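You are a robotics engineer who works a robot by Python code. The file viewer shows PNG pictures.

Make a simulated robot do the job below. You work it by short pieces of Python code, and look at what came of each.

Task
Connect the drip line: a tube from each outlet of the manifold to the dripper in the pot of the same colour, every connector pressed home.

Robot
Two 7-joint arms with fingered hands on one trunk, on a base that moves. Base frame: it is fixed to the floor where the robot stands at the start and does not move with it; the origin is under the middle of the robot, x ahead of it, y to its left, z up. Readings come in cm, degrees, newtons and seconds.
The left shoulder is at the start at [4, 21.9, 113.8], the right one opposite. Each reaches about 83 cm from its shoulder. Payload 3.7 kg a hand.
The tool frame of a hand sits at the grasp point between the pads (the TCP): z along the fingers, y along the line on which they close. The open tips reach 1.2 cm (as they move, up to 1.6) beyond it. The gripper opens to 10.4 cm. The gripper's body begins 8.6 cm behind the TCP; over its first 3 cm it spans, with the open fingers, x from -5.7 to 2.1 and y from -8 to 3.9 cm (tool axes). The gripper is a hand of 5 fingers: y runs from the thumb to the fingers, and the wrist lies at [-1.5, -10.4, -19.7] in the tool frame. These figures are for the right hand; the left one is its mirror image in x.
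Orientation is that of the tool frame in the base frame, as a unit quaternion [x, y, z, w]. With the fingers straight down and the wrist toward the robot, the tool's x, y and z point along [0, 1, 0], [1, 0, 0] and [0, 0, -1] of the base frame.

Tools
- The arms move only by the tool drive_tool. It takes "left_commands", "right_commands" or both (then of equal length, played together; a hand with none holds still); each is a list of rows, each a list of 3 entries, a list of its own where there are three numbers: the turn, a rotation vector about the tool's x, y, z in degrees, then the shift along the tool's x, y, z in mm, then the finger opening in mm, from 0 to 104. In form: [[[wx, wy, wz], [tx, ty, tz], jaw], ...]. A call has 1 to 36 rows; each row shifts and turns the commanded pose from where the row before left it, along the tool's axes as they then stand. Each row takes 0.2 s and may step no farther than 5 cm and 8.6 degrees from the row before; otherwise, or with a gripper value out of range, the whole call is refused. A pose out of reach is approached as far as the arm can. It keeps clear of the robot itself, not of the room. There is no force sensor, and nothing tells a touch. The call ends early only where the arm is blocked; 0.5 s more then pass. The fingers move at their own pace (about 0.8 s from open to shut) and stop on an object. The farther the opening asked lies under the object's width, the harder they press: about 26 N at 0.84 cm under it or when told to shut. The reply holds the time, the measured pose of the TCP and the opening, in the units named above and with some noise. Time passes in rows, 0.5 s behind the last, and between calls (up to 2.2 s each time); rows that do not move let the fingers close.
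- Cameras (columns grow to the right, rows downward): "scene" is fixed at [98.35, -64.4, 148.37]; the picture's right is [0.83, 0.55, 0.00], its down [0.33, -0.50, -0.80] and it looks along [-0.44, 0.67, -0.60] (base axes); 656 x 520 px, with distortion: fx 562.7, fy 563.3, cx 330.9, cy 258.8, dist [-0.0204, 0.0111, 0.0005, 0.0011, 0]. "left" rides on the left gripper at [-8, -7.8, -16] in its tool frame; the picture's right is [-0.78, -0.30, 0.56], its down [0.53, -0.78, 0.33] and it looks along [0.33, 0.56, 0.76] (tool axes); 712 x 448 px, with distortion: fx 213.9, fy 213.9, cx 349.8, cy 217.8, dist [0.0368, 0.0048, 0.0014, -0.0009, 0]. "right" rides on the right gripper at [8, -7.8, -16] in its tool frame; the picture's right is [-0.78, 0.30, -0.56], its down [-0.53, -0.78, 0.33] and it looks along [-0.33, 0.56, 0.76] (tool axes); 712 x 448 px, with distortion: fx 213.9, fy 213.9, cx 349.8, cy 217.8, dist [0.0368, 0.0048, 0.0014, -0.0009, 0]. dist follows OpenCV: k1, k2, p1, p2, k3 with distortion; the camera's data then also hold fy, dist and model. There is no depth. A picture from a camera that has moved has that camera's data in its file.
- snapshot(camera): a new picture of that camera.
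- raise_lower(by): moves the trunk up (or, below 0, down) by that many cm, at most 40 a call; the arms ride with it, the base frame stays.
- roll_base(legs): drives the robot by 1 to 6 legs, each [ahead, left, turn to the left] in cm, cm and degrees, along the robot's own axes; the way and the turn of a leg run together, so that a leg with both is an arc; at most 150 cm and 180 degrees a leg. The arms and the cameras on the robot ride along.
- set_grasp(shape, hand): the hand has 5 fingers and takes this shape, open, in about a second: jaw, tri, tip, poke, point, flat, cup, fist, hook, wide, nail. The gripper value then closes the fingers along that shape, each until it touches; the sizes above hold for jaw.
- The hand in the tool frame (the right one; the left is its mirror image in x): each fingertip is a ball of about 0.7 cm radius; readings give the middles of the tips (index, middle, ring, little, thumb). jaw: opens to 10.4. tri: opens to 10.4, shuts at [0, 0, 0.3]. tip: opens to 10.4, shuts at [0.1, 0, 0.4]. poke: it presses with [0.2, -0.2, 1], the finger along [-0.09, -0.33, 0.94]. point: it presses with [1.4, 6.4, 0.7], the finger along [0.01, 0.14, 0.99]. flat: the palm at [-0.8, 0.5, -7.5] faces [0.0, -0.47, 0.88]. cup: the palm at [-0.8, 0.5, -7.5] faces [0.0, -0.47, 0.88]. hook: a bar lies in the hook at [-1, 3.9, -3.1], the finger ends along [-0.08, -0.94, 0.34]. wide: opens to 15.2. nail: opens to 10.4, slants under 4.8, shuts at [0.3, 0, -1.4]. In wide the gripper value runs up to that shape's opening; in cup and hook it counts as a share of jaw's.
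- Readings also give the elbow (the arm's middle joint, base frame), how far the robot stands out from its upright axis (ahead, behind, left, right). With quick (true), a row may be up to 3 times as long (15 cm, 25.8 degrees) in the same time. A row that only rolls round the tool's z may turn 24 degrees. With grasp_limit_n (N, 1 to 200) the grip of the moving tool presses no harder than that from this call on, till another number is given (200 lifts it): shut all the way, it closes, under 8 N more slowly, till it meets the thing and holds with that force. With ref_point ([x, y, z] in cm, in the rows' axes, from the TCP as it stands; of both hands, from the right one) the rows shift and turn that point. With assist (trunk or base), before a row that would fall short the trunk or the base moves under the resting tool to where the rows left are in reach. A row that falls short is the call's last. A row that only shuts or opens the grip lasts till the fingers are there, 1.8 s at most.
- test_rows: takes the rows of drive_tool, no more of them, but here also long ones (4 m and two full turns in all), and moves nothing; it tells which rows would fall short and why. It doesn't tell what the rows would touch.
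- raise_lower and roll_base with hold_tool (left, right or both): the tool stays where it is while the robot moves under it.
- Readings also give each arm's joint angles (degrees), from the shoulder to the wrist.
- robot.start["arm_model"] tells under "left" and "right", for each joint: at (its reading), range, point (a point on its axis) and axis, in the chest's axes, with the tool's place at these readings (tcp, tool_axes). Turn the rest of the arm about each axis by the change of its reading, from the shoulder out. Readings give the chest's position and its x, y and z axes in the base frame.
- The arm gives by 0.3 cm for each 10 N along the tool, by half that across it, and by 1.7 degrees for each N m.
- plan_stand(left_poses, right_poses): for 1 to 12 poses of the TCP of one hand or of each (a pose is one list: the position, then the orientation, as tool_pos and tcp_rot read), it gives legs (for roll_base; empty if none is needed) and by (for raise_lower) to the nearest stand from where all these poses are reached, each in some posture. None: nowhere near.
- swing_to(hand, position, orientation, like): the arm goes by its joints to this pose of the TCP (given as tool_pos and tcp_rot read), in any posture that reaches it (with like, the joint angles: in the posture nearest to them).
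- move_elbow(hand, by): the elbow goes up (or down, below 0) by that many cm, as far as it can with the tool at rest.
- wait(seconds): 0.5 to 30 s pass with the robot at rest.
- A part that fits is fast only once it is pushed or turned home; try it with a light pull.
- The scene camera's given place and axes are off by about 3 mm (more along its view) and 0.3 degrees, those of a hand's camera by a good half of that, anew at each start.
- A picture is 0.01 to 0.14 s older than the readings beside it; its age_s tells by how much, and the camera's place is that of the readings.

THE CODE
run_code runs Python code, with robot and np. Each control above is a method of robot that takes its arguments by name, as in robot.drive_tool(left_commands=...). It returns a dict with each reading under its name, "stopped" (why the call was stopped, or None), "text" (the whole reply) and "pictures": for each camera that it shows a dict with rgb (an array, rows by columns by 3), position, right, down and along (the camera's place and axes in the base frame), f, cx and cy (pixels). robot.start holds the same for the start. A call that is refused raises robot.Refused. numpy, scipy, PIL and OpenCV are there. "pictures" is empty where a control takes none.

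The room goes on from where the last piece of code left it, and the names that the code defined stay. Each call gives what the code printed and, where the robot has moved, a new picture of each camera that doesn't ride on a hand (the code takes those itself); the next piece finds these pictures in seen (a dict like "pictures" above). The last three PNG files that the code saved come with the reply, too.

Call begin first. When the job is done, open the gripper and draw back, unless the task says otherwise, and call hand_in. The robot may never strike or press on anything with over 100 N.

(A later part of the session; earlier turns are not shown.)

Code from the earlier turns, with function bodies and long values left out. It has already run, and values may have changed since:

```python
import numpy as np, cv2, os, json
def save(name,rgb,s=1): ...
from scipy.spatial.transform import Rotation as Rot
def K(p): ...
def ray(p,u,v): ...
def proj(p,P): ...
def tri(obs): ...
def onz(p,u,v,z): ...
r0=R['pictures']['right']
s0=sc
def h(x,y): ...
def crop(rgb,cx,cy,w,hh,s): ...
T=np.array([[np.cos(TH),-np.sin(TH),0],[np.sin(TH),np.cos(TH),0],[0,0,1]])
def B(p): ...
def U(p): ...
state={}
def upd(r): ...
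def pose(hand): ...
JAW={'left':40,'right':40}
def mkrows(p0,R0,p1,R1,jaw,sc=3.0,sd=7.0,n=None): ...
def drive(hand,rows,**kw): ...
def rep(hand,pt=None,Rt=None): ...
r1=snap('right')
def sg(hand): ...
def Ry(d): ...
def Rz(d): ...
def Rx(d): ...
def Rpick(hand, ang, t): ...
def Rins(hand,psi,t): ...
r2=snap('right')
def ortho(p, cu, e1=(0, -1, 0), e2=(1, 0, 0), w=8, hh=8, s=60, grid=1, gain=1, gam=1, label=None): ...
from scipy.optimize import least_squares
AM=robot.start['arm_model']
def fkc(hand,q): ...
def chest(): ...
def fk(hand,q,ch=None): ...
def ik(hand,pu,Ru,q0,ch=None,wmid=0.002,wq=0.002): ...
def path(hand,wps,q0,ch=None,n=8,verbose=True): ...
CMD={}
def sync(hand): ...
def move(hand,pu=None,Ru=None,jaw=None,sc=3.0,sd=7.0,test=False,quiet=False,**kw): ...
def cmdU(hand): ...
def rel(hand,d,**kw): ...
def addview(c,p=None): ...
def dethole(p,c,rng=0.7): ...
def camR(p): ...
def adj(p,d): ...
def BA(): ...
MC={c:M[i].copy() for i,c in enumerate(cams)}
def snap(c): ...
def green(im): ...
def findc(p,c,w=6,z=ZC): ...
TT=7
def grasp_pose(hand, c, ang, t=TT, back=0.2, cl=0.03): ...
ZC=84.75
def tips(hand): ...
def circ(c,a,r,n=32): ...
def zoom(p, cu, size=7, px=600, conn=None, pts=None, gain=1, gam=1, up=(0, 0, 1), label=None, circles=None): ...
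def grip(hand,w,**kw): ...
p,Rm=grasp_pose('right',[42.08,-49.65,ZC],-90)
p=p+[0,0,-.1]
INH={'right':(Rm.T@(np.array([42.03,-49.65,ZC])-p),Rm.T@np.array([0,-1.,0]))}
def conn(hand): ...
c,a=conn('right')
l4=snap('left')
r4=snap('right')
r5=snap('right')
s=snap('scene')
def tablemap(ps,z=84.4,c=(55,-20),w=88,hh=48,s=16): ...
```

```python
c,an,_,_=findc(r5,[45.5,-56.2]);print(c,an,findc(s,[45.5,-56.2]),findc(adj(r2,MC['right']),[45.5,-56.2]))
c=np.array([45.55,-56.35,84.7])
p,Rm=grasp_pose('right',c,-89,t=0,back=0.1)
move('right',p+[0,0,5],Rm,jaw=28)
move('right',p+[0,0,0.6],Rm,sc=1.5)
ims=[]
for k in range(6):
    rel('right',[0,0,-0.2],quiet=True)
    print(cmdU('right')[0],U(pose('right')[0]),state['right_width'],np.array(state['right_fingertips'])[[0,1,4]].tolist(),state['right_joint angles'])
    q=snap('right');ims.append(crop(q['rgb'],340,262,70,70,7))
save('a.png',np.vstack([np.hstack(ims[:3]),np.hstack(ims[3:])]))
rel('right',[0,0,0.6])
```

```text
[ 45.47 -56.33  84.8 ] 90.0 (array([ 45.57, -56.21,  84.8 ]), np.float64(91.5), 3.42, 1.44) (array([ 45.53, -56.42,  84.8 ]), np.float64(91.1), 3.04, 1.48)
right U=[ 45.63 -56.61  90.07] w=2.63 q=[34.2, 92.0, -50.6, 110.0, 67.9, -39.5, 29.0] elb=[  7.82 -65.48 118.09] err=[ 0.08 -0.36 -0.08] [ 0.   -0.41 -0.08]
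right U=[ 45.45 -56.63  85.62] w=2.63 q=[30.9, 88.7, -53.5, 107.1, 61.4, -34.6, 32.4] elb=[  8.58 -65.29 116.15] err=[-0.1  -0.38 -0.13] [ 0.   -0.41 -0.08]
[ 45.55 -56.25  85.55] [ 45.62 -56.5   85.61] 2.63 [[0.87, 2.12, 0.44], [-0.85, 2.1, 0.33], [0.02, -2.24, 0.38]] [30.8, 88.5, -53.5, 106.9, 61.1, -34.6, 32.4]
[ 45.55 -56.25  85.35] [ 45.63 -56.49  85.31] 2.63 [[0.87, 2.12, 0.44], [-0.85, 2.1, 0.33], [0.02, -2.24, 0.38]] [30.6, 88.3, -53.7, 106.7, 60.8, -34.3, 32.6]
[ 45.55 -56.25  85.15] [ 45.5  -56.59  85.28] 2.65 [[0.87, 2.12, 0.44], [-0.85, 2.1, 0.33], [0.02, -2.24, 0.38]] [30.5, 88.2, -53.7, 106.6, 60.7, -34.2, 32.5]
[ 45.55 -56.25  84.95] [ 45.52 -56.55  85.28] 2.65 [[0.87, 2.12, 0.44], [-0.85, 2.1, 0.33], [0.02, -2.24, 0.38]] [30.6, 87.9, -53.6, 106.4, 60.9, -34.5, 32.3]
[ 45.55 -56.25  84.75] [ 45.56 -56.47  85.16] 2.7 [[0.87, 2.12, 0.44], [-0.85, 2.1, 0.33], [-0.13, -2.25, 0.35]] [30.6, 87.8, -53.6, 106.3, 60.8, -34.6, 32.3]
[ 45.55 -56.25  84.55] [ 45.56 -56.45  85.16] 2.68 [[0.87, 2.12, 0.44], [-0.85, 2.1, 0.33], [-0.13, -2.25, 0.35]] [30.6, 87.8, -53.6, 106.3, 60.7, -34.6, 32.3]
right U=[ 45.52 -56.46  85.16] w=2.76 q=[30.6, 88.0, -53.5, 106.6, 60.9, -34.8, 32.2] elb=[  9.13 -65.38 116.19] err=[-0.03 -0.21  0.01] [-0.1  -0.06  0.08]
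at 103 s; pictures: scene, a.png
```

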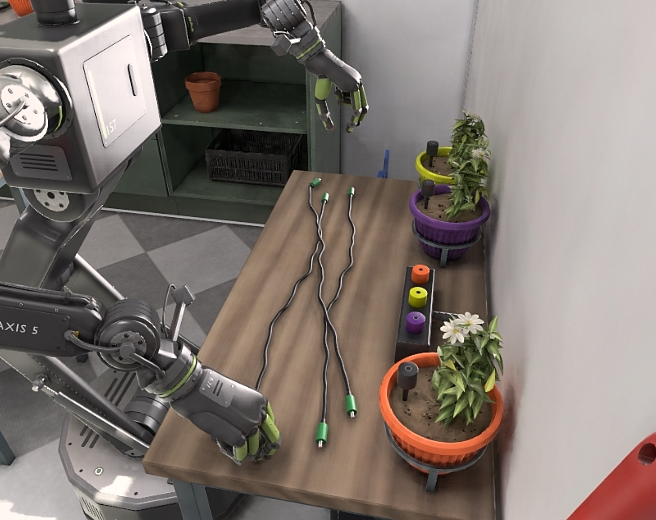

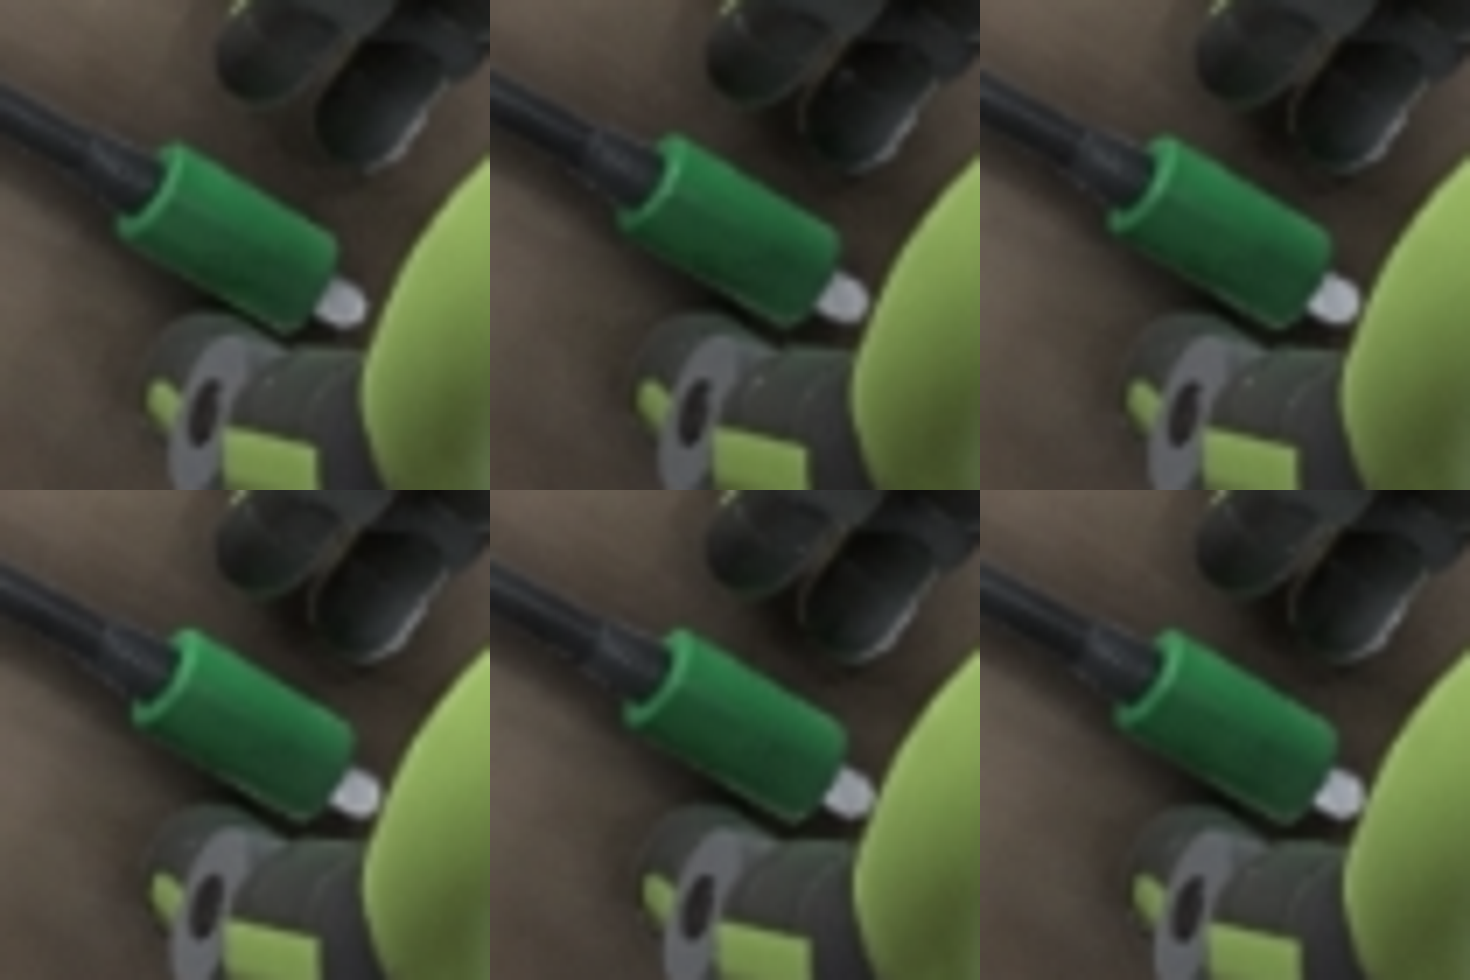

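```python
rel('right',[0,0.2,0.05])
ims=[]
for F in (3,6,10):
    grip('right',0,grasp_limit_n=F);upd(robot.wait(seconds=0.5));rep('right');print(np.array(state['right_fingertips'])[[0,1,4]].tolist())
    q=snap('right');ims.append(crop(q['rgb'],340,262,70,70,7))
rel('right',[0,0,1.5],sc=0.5)
for F in (10,16,24):
    grip('right',0,grasp_limit_n=F);upd(robot.wait(seconds=1));rep('right');print(np.array(state['right_fingertips'])[[0,1,4]].tolist())
    q=snap('right');ims.append(crop(q['rgb'],340,262,70,70,7))
save('a.png',np.vstack([np.hstack(ims[:3]),np.hstack(ims[3:])]))
```

```text
right U=[ 45.51 -56.33  85.16] w=2.69 q=[30.6, 87.8, -53.4, 106.9, 60.4, -35.0, 32.8] elb=[  8.62 -65.29 115.89] err=[-0.04 -0.28 -0.04] [-0.19 -0.13 -0.08]
right w 0.82 [[0.94, 1.1, 0.45], [-0.89, 1.22, 0.41], [0.05, -1.45, 0.34]]
right U=[ 45.48 -56.31  85.2 ] w=0.7 q=[30.6, 87.9, -53.5, 107.0, 60.4, -35.0, 33.0] elb=[  8.93 -65.37 115.94]
[[0.84, 0.98, 0.5], [-0.89, 1.22, 0.41], [0.01, -1.43, 0.3]]
right w 0.77 [[0.84, 0.98, 0.5], [-0.8, 1.05, 0.4], [0.01, -1.43, 0.3]]
right U=[ 45.48 -56.35  85.19] w=0.77 q=[30.6, 87.9, -53.5, 107.0, 60.3, -34.9, 33.0] elb=[  8.93 -65.37 115.94]
[[0.84, 0.98, 0.5], [-0.8, 1.05, 0.4], [0.01, -1.43, 0.3]]
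right w 0.66 [[0.84, 0.95, 0.55], [-0.9, 1.03, 0.38], [0.01, -1.43, 0.3]]
right U=[ 45.48 -56.34  85.19] w=0.65 q=[30.6, 87.9, -53.5, 107.0, 60.3, -34.9, 33.0] elb=[  8.93 -65.37 115.94]
[[0.81, 0.9, 0.5], [-0.84, 0.97, 0.36], [0.01, -1.43, 0.3]]
right U=[ 45.41 -56.13  86.6 ] w=0.65 q=[31.4, 89.0, -52.5, 108.0, 62.3, -36.4, 32.0] elb=[  8.52 -65.48 116.47] err=[-0.14 -0.08 -0.1 ] [-0.13 -0.22 -0.08]
right w 0.65 [[0.9, 1.0, 0.52], [-0.84, 0.97, 0.36], [0.01, -1.43, 0.3]]
right U=[ 45.42 -56.14  86.59] w=0.65 q=[31.4, 89.0, -52.5, 108.0, 62.3, -36.4, 32.0] elb=[  8.23 -65.33 116.31]
[[0.9, 1.0, 0.52], [-0.84, 0.97, 0.36], [0.01, -1.43, 0.3]]
right w 0.67 [[0.88, 0.91, 0.36], [-0.88, 1.01, 0.32], [-0.03, -1.34, 0.35]]
right U=[ 45.42 -56.14  86.59] w=0.69 q=[31.4, 89.0, -52.5, 108.0, 62.3, -36.4, 32.0] elb=[  8.23 -65.33 116.31]
[[0.7, 0.97, 0.52], [-0.88, 1.01, 0.32], [-0.03, -1.34, 0.35]]
right w 0.58 [[1.0, 0.85, 0.39], [-1.01, 0.98, 0.27], [-0.03, -1.34, 0.35]]
right U=[ 45.42 -56.14  86.59] w=0.57 q=[31.4, 89.0, -52.5, 108.0, 62.3, -36.4, 32.0] elb=[  8.23 -65.33 116.31]
[[0.77, 0.9, 0.37], [-0.75, 1.01, 0.29], [-0.03, -1.34, 0.35]]
at 112 s; pictures: scene, a.png
```

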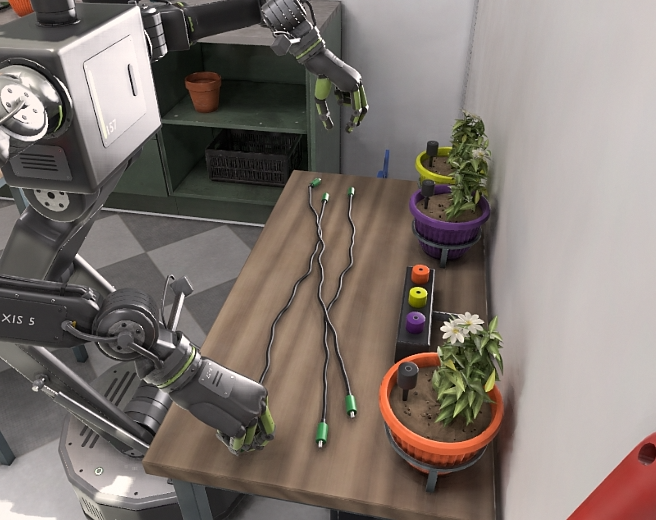

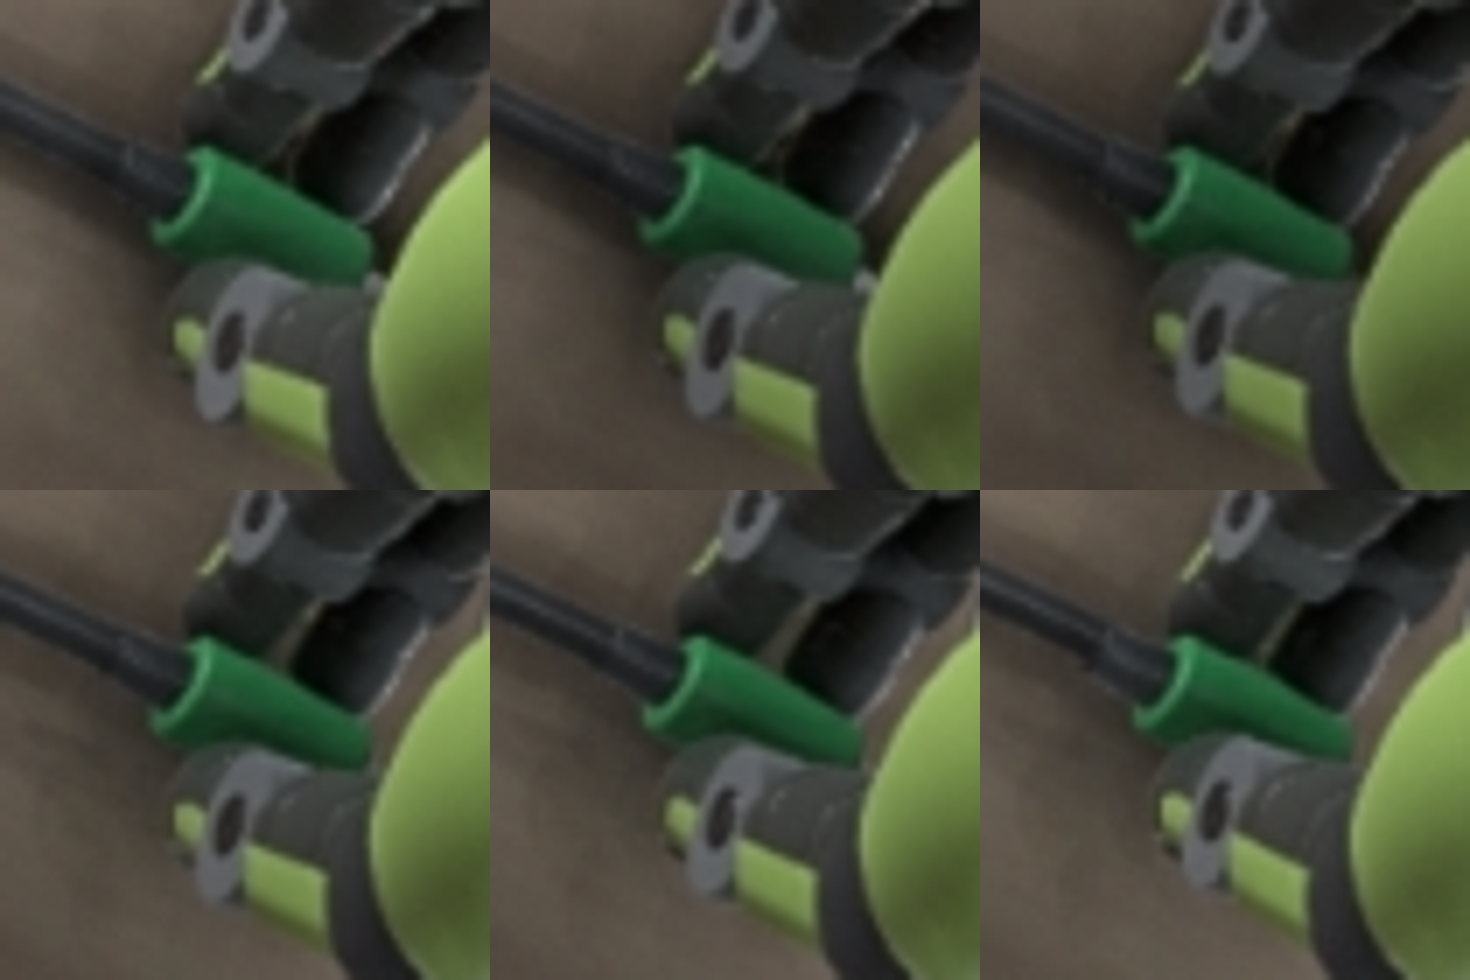

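```python
print('broom top',U(tri([(r1,*h(1135,408)),(r0,*h(1000,128)),(s0,*h(1295,910))])[0]))
grip('right',0,grasp_limit_n=14)
def slerp(R0,R1,f): return R0@Rot.from_rotvec(Rot.from_matrix(R0.T@R1).as_rotvec()*f).as_matrix()
ims=[]
move('right',[48,-51,96],None,sc=1.5)
p0,R0=cmdU('right');p1=np.array([52,-45,96.]);R1=Rins('right',30,0)
for k in range(6):
    if k: move('right',p0+(p1-p0)*k/5,slerp(R0,R1,k/5),sd=4)
    print(np.array(state['right_fingertips'])[[0,1,4]].tolist())
    q=snap('right');ims.append(crop(q['rgb'],330,255,98,98,5))
    if state['right_width']<0.4: break
while len(ims)<6: ims.append(ims[0]*0)
save('a.png',np.vstack([np.hstack(ims[:3]),np.hstack(ims[3:])]))
```

```text
broom top [ 76.43 -80.63 126.64]
right w 0.56 [[0.81, 0.81, 0.45], [-0.91, 0.87, 0.26], [0.19, -1.25, 0.29]]
right U=[ 48.   -51.02  95.96] w=0.63 q=[42.3, 83.4, -42.7, 114.4, 66.0, -59.6, 33.2] elb=[ 10.62 -65.07 114.95] err=[ 0.   -0.02 -0.04] [-0.19 -0.13 -0.08]
[[0.81, 0.81, 0.45], [-0.81, 1.01, 0.3], [0.0, -1.28, 0.27]]
right U=[ 48.8  -49.86  95.84] w=0.6 q=[35.4, 91.4, -46.1, 116.5, 63.2, -35.6, 54.0] elb=[  7.82 -65.58 117.88] err=[-0.   -0.06 -0.16] [ 0.04 -0.18 -0.04]
[[0.81, 0.81, 0.45], [-0.81, 1.01, 0.3], [0.0, -1.28, 0.27]]
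right U=[ 49.72 -48.78  96.02] w=0.58 q=[36.2, 94.5, -57.4, 118.3, 29.2, -18.2, 101.6] elb=[  6.98 -65.46 118.66] err=[ 0.12 -0.18  0.02] [-0.38 -0.23  0.09]
[[0.81, 0.81, 0.45], [-0.81, 1.01, 0.3], [0.0, -1.28, 0.27]]
right U=[ 50.33 -47.5   95.94] w=0.58 q=[46.2, 92.2, -76.8, 119.6, -30.4, -24.0, 172.0] elb=[  6.99 -65.61 117.7 ] err=[-0.07 -0.1  -0.06] [-0.38 -0.21  0.16]
[[0.81, 0.81, 0.45], [-0.81, 1.01, 0.3], [-0.05, -1.19, 0.33]]
right U=[ 50.54 -47.56  95.91] w=0.58 q=[46.0, 91.9, -77.0, 119.8, -30.9, -25.2, 173.4] elb=[  7.58 -65.78 117.44] err=[-0.66 -1.36 -0.09] [-15.7    8.77   8.75]
clock: 120.5
left_tool_pos: [42.38, 22.38, 103.92]
left_tcp_rot: [0.553, 0.833, 0.001, 0.001]
left_width: 2.5
left_shape: tri
left_fingertips: [[-0.88, 1.87, 0.45], [0.91, 1.93, 0.41], [2.52, -0.65, -5.47], [3.7, -0.78, -6.17], [0.03, -2.07, 0.31]]
left_joint angles: [92.3, 49.7, -79.9, 124.1, 62.3, -88.0, 72.6]
left_elbow: [12.83, 41.41, 118.8]
right_tool_pos: [65.11, -24.03, 95.91]
right_tcp_rot: [0.664, 0.58, 0.423, -0.208]
right_width: 0.58
right_shape: tri
right_fingertips: [[0.81, 0.81, 0.45], [-0.81, 1.01, 0.3], [-2.51, -0.49, -6.48], [-3.69, -0.5, -7.11], [-0.05, -1.19, 0.33]]
right_joint angles: [46.0, 91.9, -77.0, 119.8, -30.9, -25.2, 173.4]
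right_elbow: [32.68, -57.59, 117.44]
right hand out of reach, approached as far as the arm can: row 2 (row 2: joint 7 at its end (1 is at the shoulder); short by 0.2 cm and 3.0 degrees)
right joints allow a turn about the tool's z of: [180.0, 0.0]
trunk travel left (down, up): [-41.5, 5.7]
robot x, y, heading: [6.71, -10.39, 23.6]
stands out: [51.7, 33.4, 51.4, 60.2]
chest position: [6.72, -10.27, 117.63]
chest axes: [[0.9182, 0.3962, -0.0014], [-0.3962, 0.9182, 0.001], [0.0016, -0.0004, 1.0]]
Traceback (most recent call last):
  File "code26", line 9, in <module>
    if k: move('right',p0+(p1-p0)*k/5,slerp(R0,R1,k/5),sd=4)
          ~~~~^^^^^^^^^^^^^^^^^^^^^^^^^^^^^^^^^^^^^^^^^^^^^^
  File "code14", line 18, in move
    print(r['text']);sync(hand);raise RuntimeError('stopped/short')
                                ^^^^^^^^^^^^^^^^^^^^^^^^^^^^^^^^^^^
RuntimeError: stopped/short
at 121 s; pictures: scene
```

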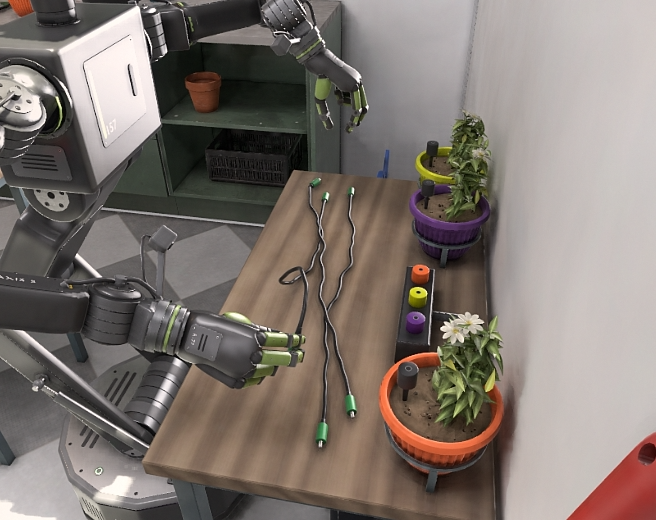

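```python
r=upd(robot.move_elbow(hand='right',by=-16));rep('right');sync('right')
q=snap('right');ims.append(crop(q['rgb'],330,255,98,98,5))
while len(ims)<6: ims.append(ims[0]*0)
save('a.png',np.vstack([np.hstack(ims[:3]),np.hstack(ims[3:])]))
save('r.png',q['rgb'],2);save('l.png',snap('left')['rgb'],2)
```

```text
right U=[ 50.46 -47.28  95.66] w=0.58 q=[52.4, 92.7, -81.7, 120.6, -27.5, -24.3, 170.6] elb=[  6.96 -65.81 116.62]
at 122 s; pictures: scene, a.png, r.png, l.png
```

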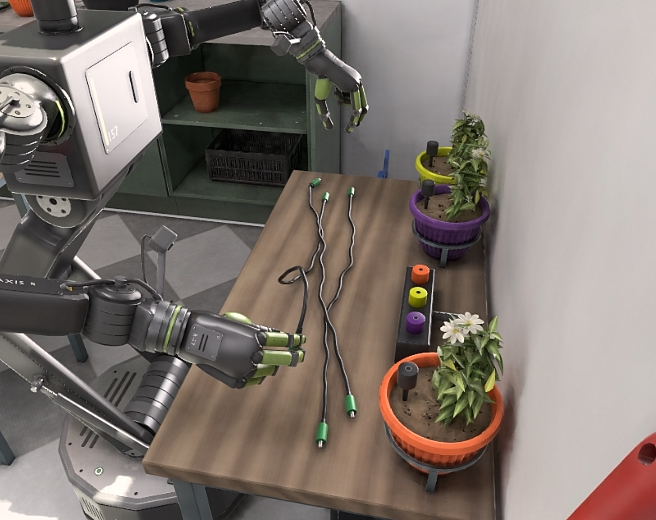

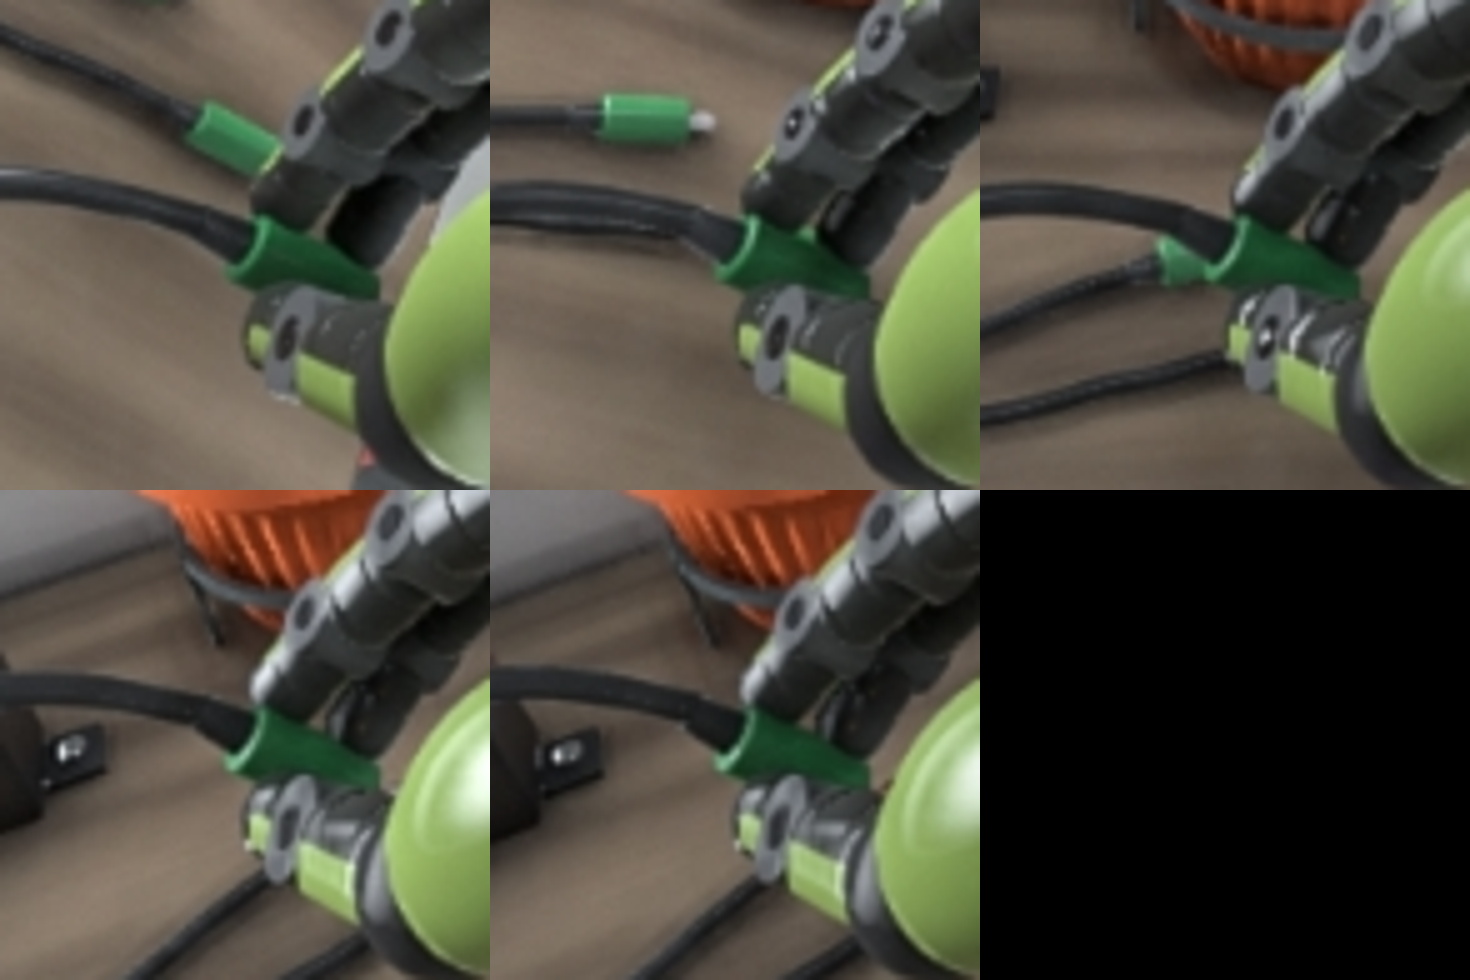

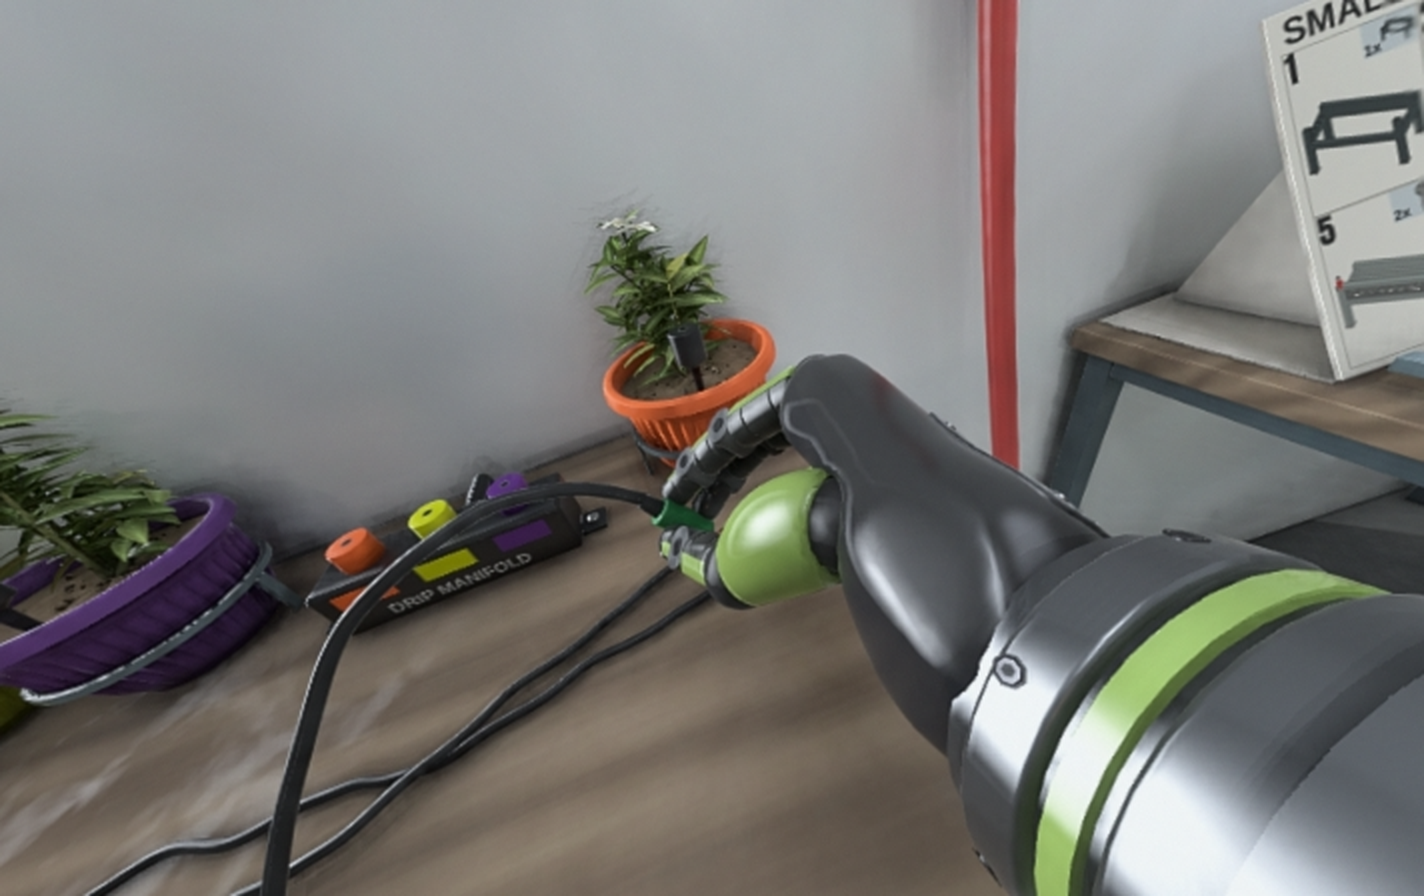

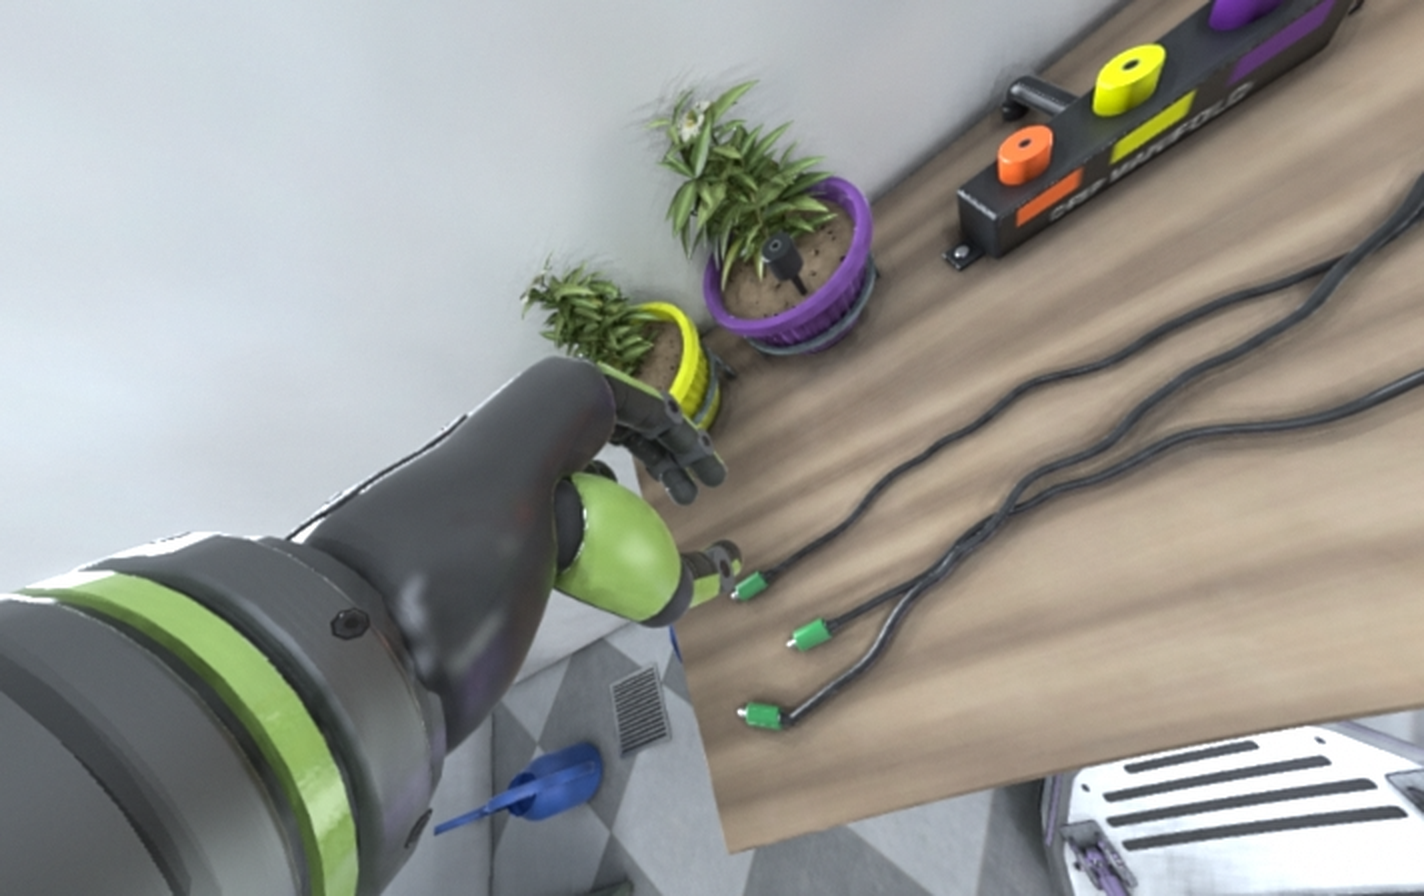

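```python
print(cmdU('right'))
def test(hand,wps):
    p0,R0=CMD[hand];rows=[]
    for p1,R1 in wps:
        rows+=mkrows(p0,R0,B(p1),T@R1,JAW[hand],5,8.5);p0,R0=B(p1),T@R1
    print(len(rows),robot.test_rows(**{hand+'_commands':rows})['text'].split('\n')[0])
pc,Rc=cmdU('right')
test('right',[([62,-28,101],Rins('right',10,0))])
test('right',[([58,-36,101],Rc),([62,-28,101],Rins('right',10,0))])
test('right',[([58,-38,101],slerp(R0,R1,.3)),([62,-28,101],Rins('right',10,0))])
for q0 in ([52,93,-82,121,-27,-24,171],[30,20,-30,110,-40,-70,140]):
  for psi in (0,10,20):
    print(psi,ik('right',np.array([66.4,-22.3,92.5]),Rins('right',psi,0),q0))
```

```text
(array([ 50.46, -47.28,  95.66]), array([[ 0.2 ,  0.78,  0.59],
       [ 0.56, -0.59,  0.59],
       [ 0.81,  0.21, -0.55]]))
7 every row is in reach
10 every row is in reach
14 every row is in reach
0 (array([ 25.04, -13.37, -24.53,  68.63, -87.3 , -65.07, 172.  ]), np.float64(0.1686672655299591))
10 (array([ 27.25,   1.63, -40.14,  77.04, -68.27, -66.34, 172.  ]), np.float64(0.010283546267542276))
20 (array([ 27.07,  10.06, -43.6 ,  83.24, -60.38, -58.76, 172.  ]), np.float64(0.006139676628770378))
0 (array([ 24.85, -13.79, -23.87,  68.61, -87.99, -64.58, 172.  ]), np.float64(0.16476341697139718))
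10 (array([ 26.49,   0.7 , -38.52,  77.03, -69.6 , -65.13, 171.51]), np.float64(0.00557645018290301))
20 (array([ 21.94,   3.61, -33.07,  83.24, -66.95, -50.82, 167.2 ]), np.float64(0.005717638763978313))
at 122 s; pictures: scene
```

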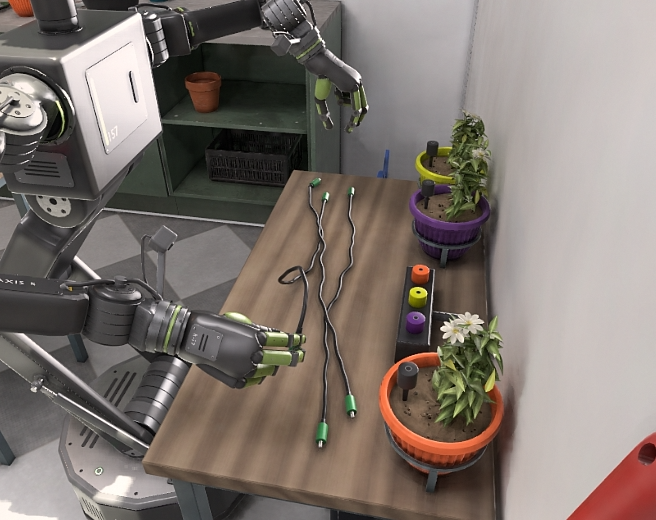

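```python
def ikel(hand,pu,Ru,q0,ez,ch=None):
    rg=np.array(AM[hand]['range']);q0=np.clip(np.array(q0,float),rg[:,0]+.1,rg[:,1]-.1)
    def f(q):
        p,Rm,pts=fk(hand,q,ch)
        return np.r_[p-pu,Rot.from_matrix(Rm@Ru.T).as_rotvec()*20,0.0005*(q-q0),0.05*(pts[3][2]-ez)]
    s=least_squares(f,q0,bounds=(rg[:,0],rg[:,1]))
    return s.x,np.linalg.norm(s.fun[:6])
for P in ([66.4,-22.3,92.5],[66.4,-34.3,92.5],[60,-36,100]):
  for ez in (95,102,110):
    q,e=ikel('right',np.array(P),Rins('right',5,0),[40,40,-60,90,110,50,0],ez);print(P,np.round(q),round(e,2),np.round(fk('right',q)[2][3]))
def jpath(hand,qa,qb,n=8):
    for f in np.linspace(0,1,n+1):
        q=np.array(qa)+(np.array(qb)-np.array(qa))*f;p,Rm,pts=fk(hand,q);print(np.round(q),p,'pin',-sg(hand)*Rm[:,0],'z',Rm[:,2],'wrist',np.round(pts[5]))
qb,_=ikel('right',np.array([58,-38,101]),Rins('right',15,0),[40,40,-60,90,110,50,0],108)
jpath('right',[42.3,83.4,-42.7,114.4,66.0,-59.6,33.2],qb)
print();jpath('right',state['right_joint angles'],qb)
```

```text
[66.4, -22.3, 92.5] [ 45.  10. -71.  73. 136.  90.   5.] 0.0 [ 29. -37.  95.]
[66.4, -22.3, 92.5] [ 63.  11. -99.  73. 161.  99.  21.] 0.0 [ 34. -38. 102.]
[66.4, -22.3, 92.5] [  65.   11. -102.   73.  164.  100.   23.] 0.01 [ 34. -38. 103.]
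[66.4, -34.3, 92.5] [ 40.  27. -63.  84. 136.  81.   5.] 0.0 [ 26. -47.  95.]
[66.4, -34.3, 92.5] [ 59.  30. -93.  84. 155.  91.  20.] 0.0 [ 30. -48. 102.]
[66.4, -34.3, 92.5] [  68.   29. -107.   84.  164.   94.   28.] 0.01 [ 33. -47. 105.]
[60, -36, 100] [ 34.  35. -54. 110. 138.  89. -10.] 0.0 [ 22. -51.  95.]
[60, -36, 100] [ 53.  42. -80. 110. 150.  99.   5.] 0.0 [ 26. -53. 102.]
[60, -36, 100] [  73.   41. -105.  110.  164.  105.   20.] 0.0 [ 30. -53. 109.]
[ 42.  83. -43. 114.  66. -60.  33.] [ 47.81 -51.12  95.06] pin [ 0.02 -1.    0.  ] z [ 0. -0. -1.] wrist [ 37. -53. 115.]
[ 45.  80. -49. 115.  77. -41.  31.] [ 49.75 -41.02  95.74] pin [ 0.2  -0.93 -0.31] z [ 0.1   0.34 -0.94] wrist [ 38. -51. 112.]
[ 48.  76. -56. 115.  88. -22.  29.] [ 50.9  -33.04  99.1 ] pin [ 0.31 -0.76 -0.57] z [ 0.16  0.64 -0.75] wrist [ 38. -48. 110.]
[ 51.  73. -62. 116.  99.  -3.  26.] [ 52.11 -28.26 103.63] pin [ 0.37 -0.54 -0.76] z [ 0.23  0.84 -0.49] wrist [ 39. -46. 108.]
[ 54.  69. -69. 116. 110.  16.  24.] [ 53.89 -26.76 107.54] pin [ 0.36 -0.33 -0.87] z [ 0.34  0.92 -0.2 ] wrist [ 39. -43. 106.]
[ 56.  65. -76. 117. 121.  34.  22.] [ 56.15 -27.89 109.4 ] pin [ 0.32 -0.16 -0.93] z [0.49 0.87 0.02] wrist [ 38. -40. 104.]
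[ 59.  62. -82. 118. 132.  53.  20.] [ 58.19 -30.66 108.57] pin [ 0.24 -0.05 -0.97] z [0.68 0.72 0.14] wrist [ 38. -38. 102.]
[ 62.  58. -89. 118. 143.  72.  17.] [ 59.07 -34.22 105.38] pin [ 0.14  0.01 -0.99] z [0.85 0.51 0.12] wrist [ 37. -35. 101.]
[ 65.  54. -95. 119. 154.  91.  15.] [ 58. -38. 101.] pin [ 0.  0. -1.] z [ 0.97  0.26 -0.  ] wrist [ 36. -33. 100.]

[ 52.  93. -82. 121. -28. -24. 171.] [ 50.33 -47.41  95.98] pin [-0.2  -0.56 -0.81] z [ 0.6   0.58 -0.55] wrist [ 30. -54. 103.]
[ 54.  88. -83. 120.  -5. -10. 151.] [ 47.65 -39.37  92.8 ] pin [-0.21 -0.5  -0.84] z [ 0.32  0.77 -0.55] wrist [ 31. -51. 102.]
[ 56.  83. -85. 120.  18.   4. 132.] [ 44.81 -31.59  94.73] pin [-0.12 -0.36 -0.93] z [ 0.09  0.92 -0.37] wrist [ 33. -49. 102.]
[ 57.  78. -87. 120.  41.  19. 112.] [ 43.45 -26.48 100.25] pin [ 0.01 -0.11 -0.99] z [-0.03  0.99 -0.11] wrist [ 34. -47. 101.]
[ 59.  74. -89. 120.  63.  33.  93.] [ 44.51 -25.02 106.65] pin [ 0.15  0.17 -0.97] z [-0.    0.99  0.17] wrist [ 34. -44. 100.]
[ 60.  69. -90. 119.  86.  48.  73.] [ 47.93 -26.8  111.18] pin [ 0.29  0.34 -0.89] z [0.17 0.9  0.4 ] wrist [ 35. -41. 100.]
[ 62.  64. -92. 119. 109.  62.  54.] [ 52.6  -30.51 111.9 ] pin [ 0.38  0.33 -0.86] z [0.46 0.74 0.49] wrist [ 36. -39. 100.]
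[ 63.  59. -94. 119. 131.  76.  35.] [ 56.66 -34.64 108.18] pin [ 0.31  0.19 -0.93] z [0.78 0.52 0.36] wrist [ 36. -36. 100.]
[ 65.  54. -95. 119. 154.  91.  15.] [ 58. -38. 101.] pin [ 0.  0. -1.] z [ 0.97  0.26 -0.  ] wrist [ 36. -33. 100.]
at 122 s; pictures: none, as the robot has not moved
```

```python
def swingq(hand,q,quiet=False):
    # go to the pose that the model gives for q, corrected by the model's present offset
    qn=state[hand+'_joint angles'];pm,Rm_,_=fk(hand,qn);pt,Rt=pose(hand)
    off=U(pt)-pm
    p,Rm,_=fk(hand,q);p=p+off
    t0=state['clock']
    r=upd(robot.swing_to(hand=hand,position=list(map(float,B(p))),orientation=list(map(float,Rot.from_matrix(T@Rm).as_quat())),like=list(map(float,q))))
    CMD[hand]=(B(p),T@Rm)
    if not quiet: rep(hand,B(p),T@Rm);print('   dt',round(state['clock']-t0,1))
    return r
move('right',[53,-46,101],slerp(R0,R1,.5),sd=4,sc=1.5)
q=np.array(state['right_joint angles']);q[5]=-2
print(fk('right',q)[:2])
```

```text
right U=[ 53.06 -46.22 101.34] w=0.59 q=[54.7, 90.6, -65.1, 120.0, 34.1, -25.4, 106.4] elb=[  8.12 -65.24 116.32] err=[ 0.06 -0.22  0.34] [-0.04 -0.26 -0.27]
(array([ 51.07, -39.22, 107.01]), array([[-0.14,  0.91,  0.4 ],
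       [ 0.57, -0.25,  0.78],
       [ 0.81,  0.34, -0.48]]))
at 124 s; pictures: scene
```

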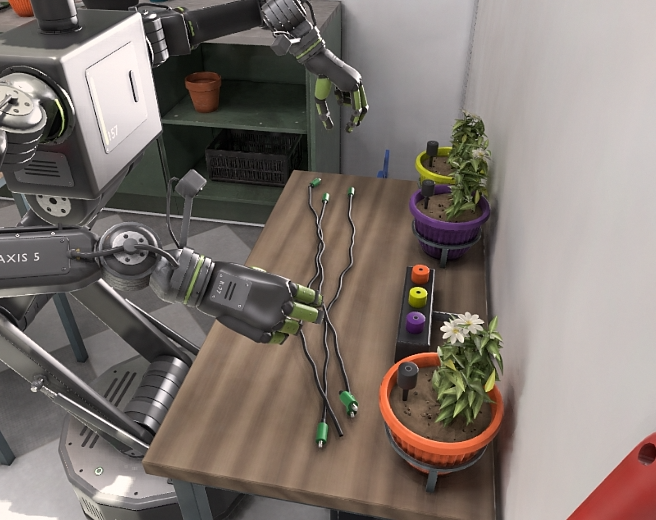

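```python
s_a=seen['scene']
upd(robot.wait(seconds=1));rep('right');print(state['right_fingertips'])
s=snap('scene');r5=snap('right')
save('a.png',np.hstack([crop(s_a['rgb'],335,385,110,140,6),crop(s['rgb'],335,385,110,140,6)]));save('r.png',r5['rgb'],2)
```

```text
right U=[ 53.09 -46.26 101.31] w=0.0 q=[54.6, 90.6, -65.1, 120.0, 33.9, -25.3, 106.6] elb=[  8.12 -65.24 116.32]
[[0.93, 0.27, 0.38], [-0.97, 0.32, 0.28], [-2.48, -0.6, -6.38], [-3.66, -0.68, -6.95], [0.02, -0.22, 0.2]]
at 125 s; pictures: scene, a.png, r.png
```

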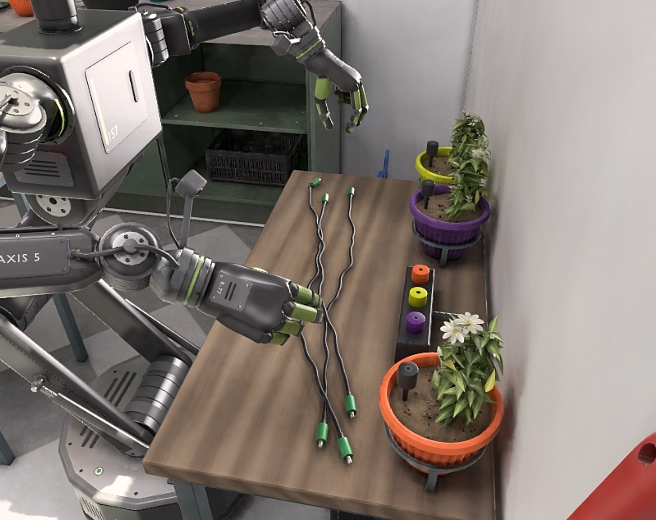

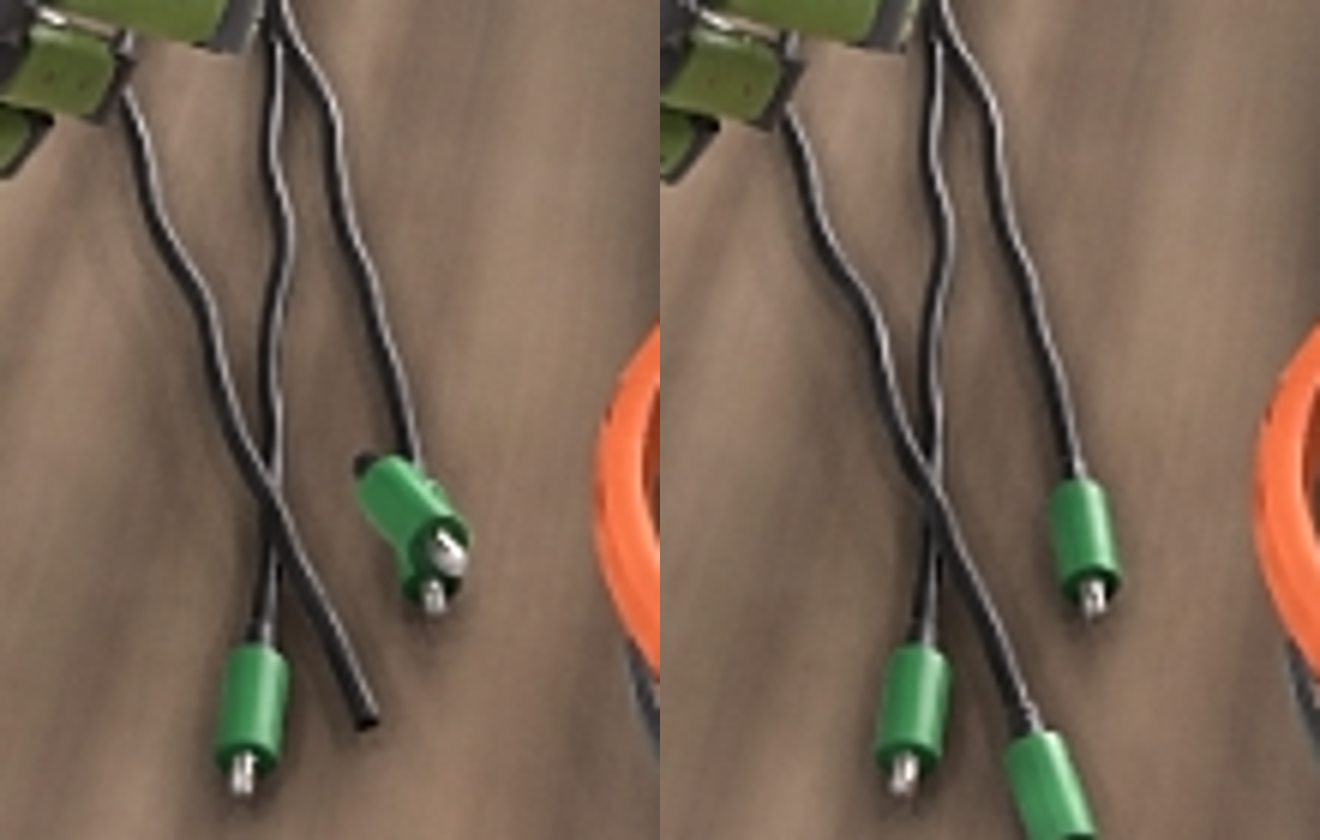

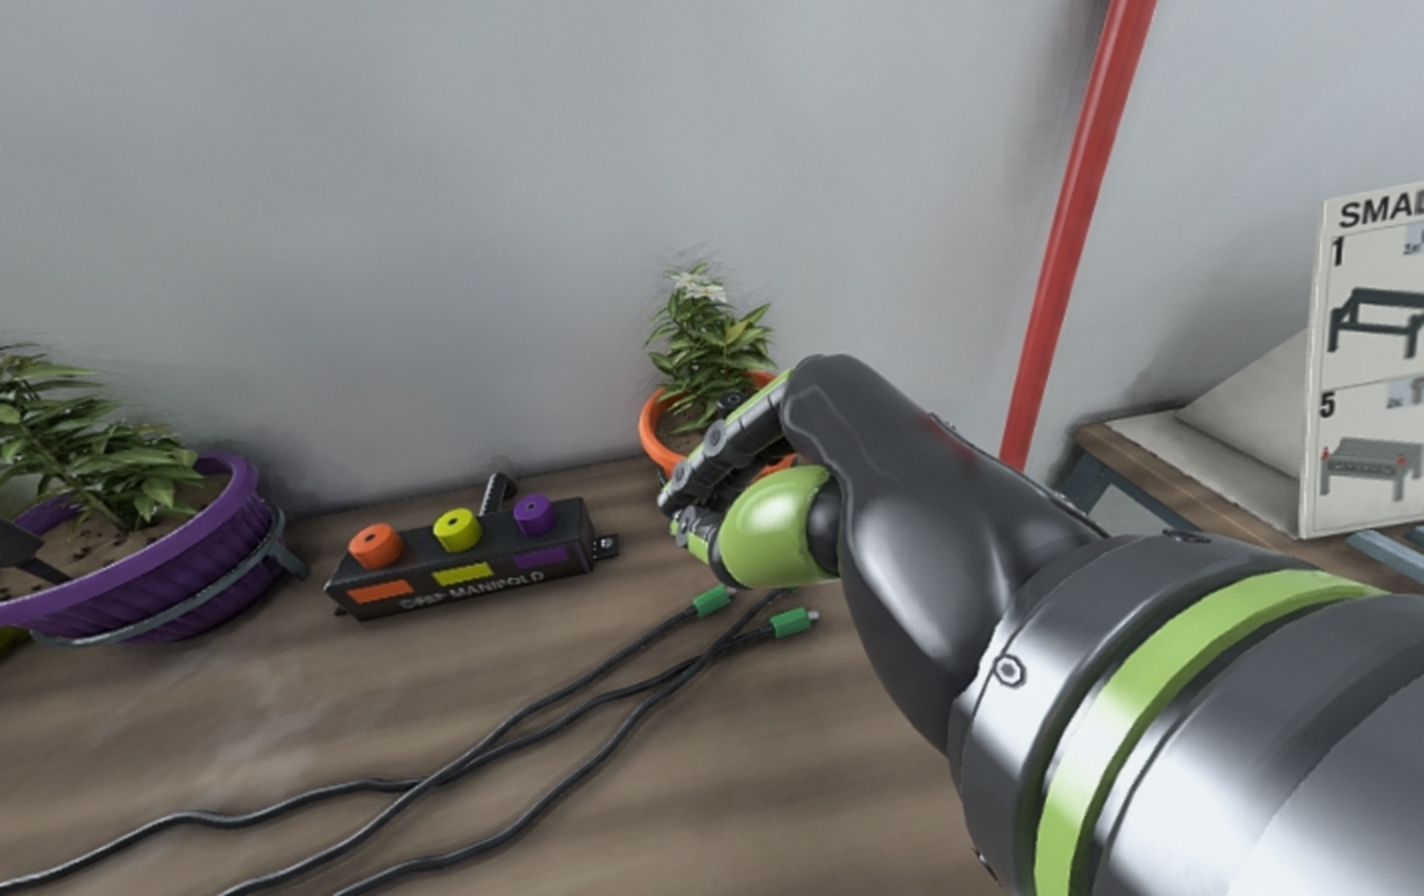

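```python
move('right',[52,-47,104],Rpick('right',-90,0),jaw=26,grasp_limit_n=200)
move('left',[49.5,12,92],Rpick('left',90,0),jaw=28)
l5=snap('left');print(findc(l5,[49.5,12]))
save('a.png',ortho(l5,[49.5,12,ZC],w=12,hh=12))
```

```text
right U=[ 52.07 -47.17 104.28] w=2.53 q=[73.9, 71.4, -56.0, 108.8, 69.5, -78.7, 34.5] elb=[ 18.08 -63.45 114.56] err=[ 0.07 -0.17  0.28] [-0.19 -0.13  0.  ]
left U=[49.37 12.02 92.01] w=2.84 q=[77.3, 62.8, -86.3, 121.2, 47.9, -68.5, 65.6] elb=[ 21.63  37.48 113.9 ] err=[-0.13  0.02  0.01] [-0.13  0.19  0.  ]
(array([49.38, 11.68, 84.8 ]), np.float64(95.7), 2.86, 1.55)
at 129 s; pictures: scene, a.png
```

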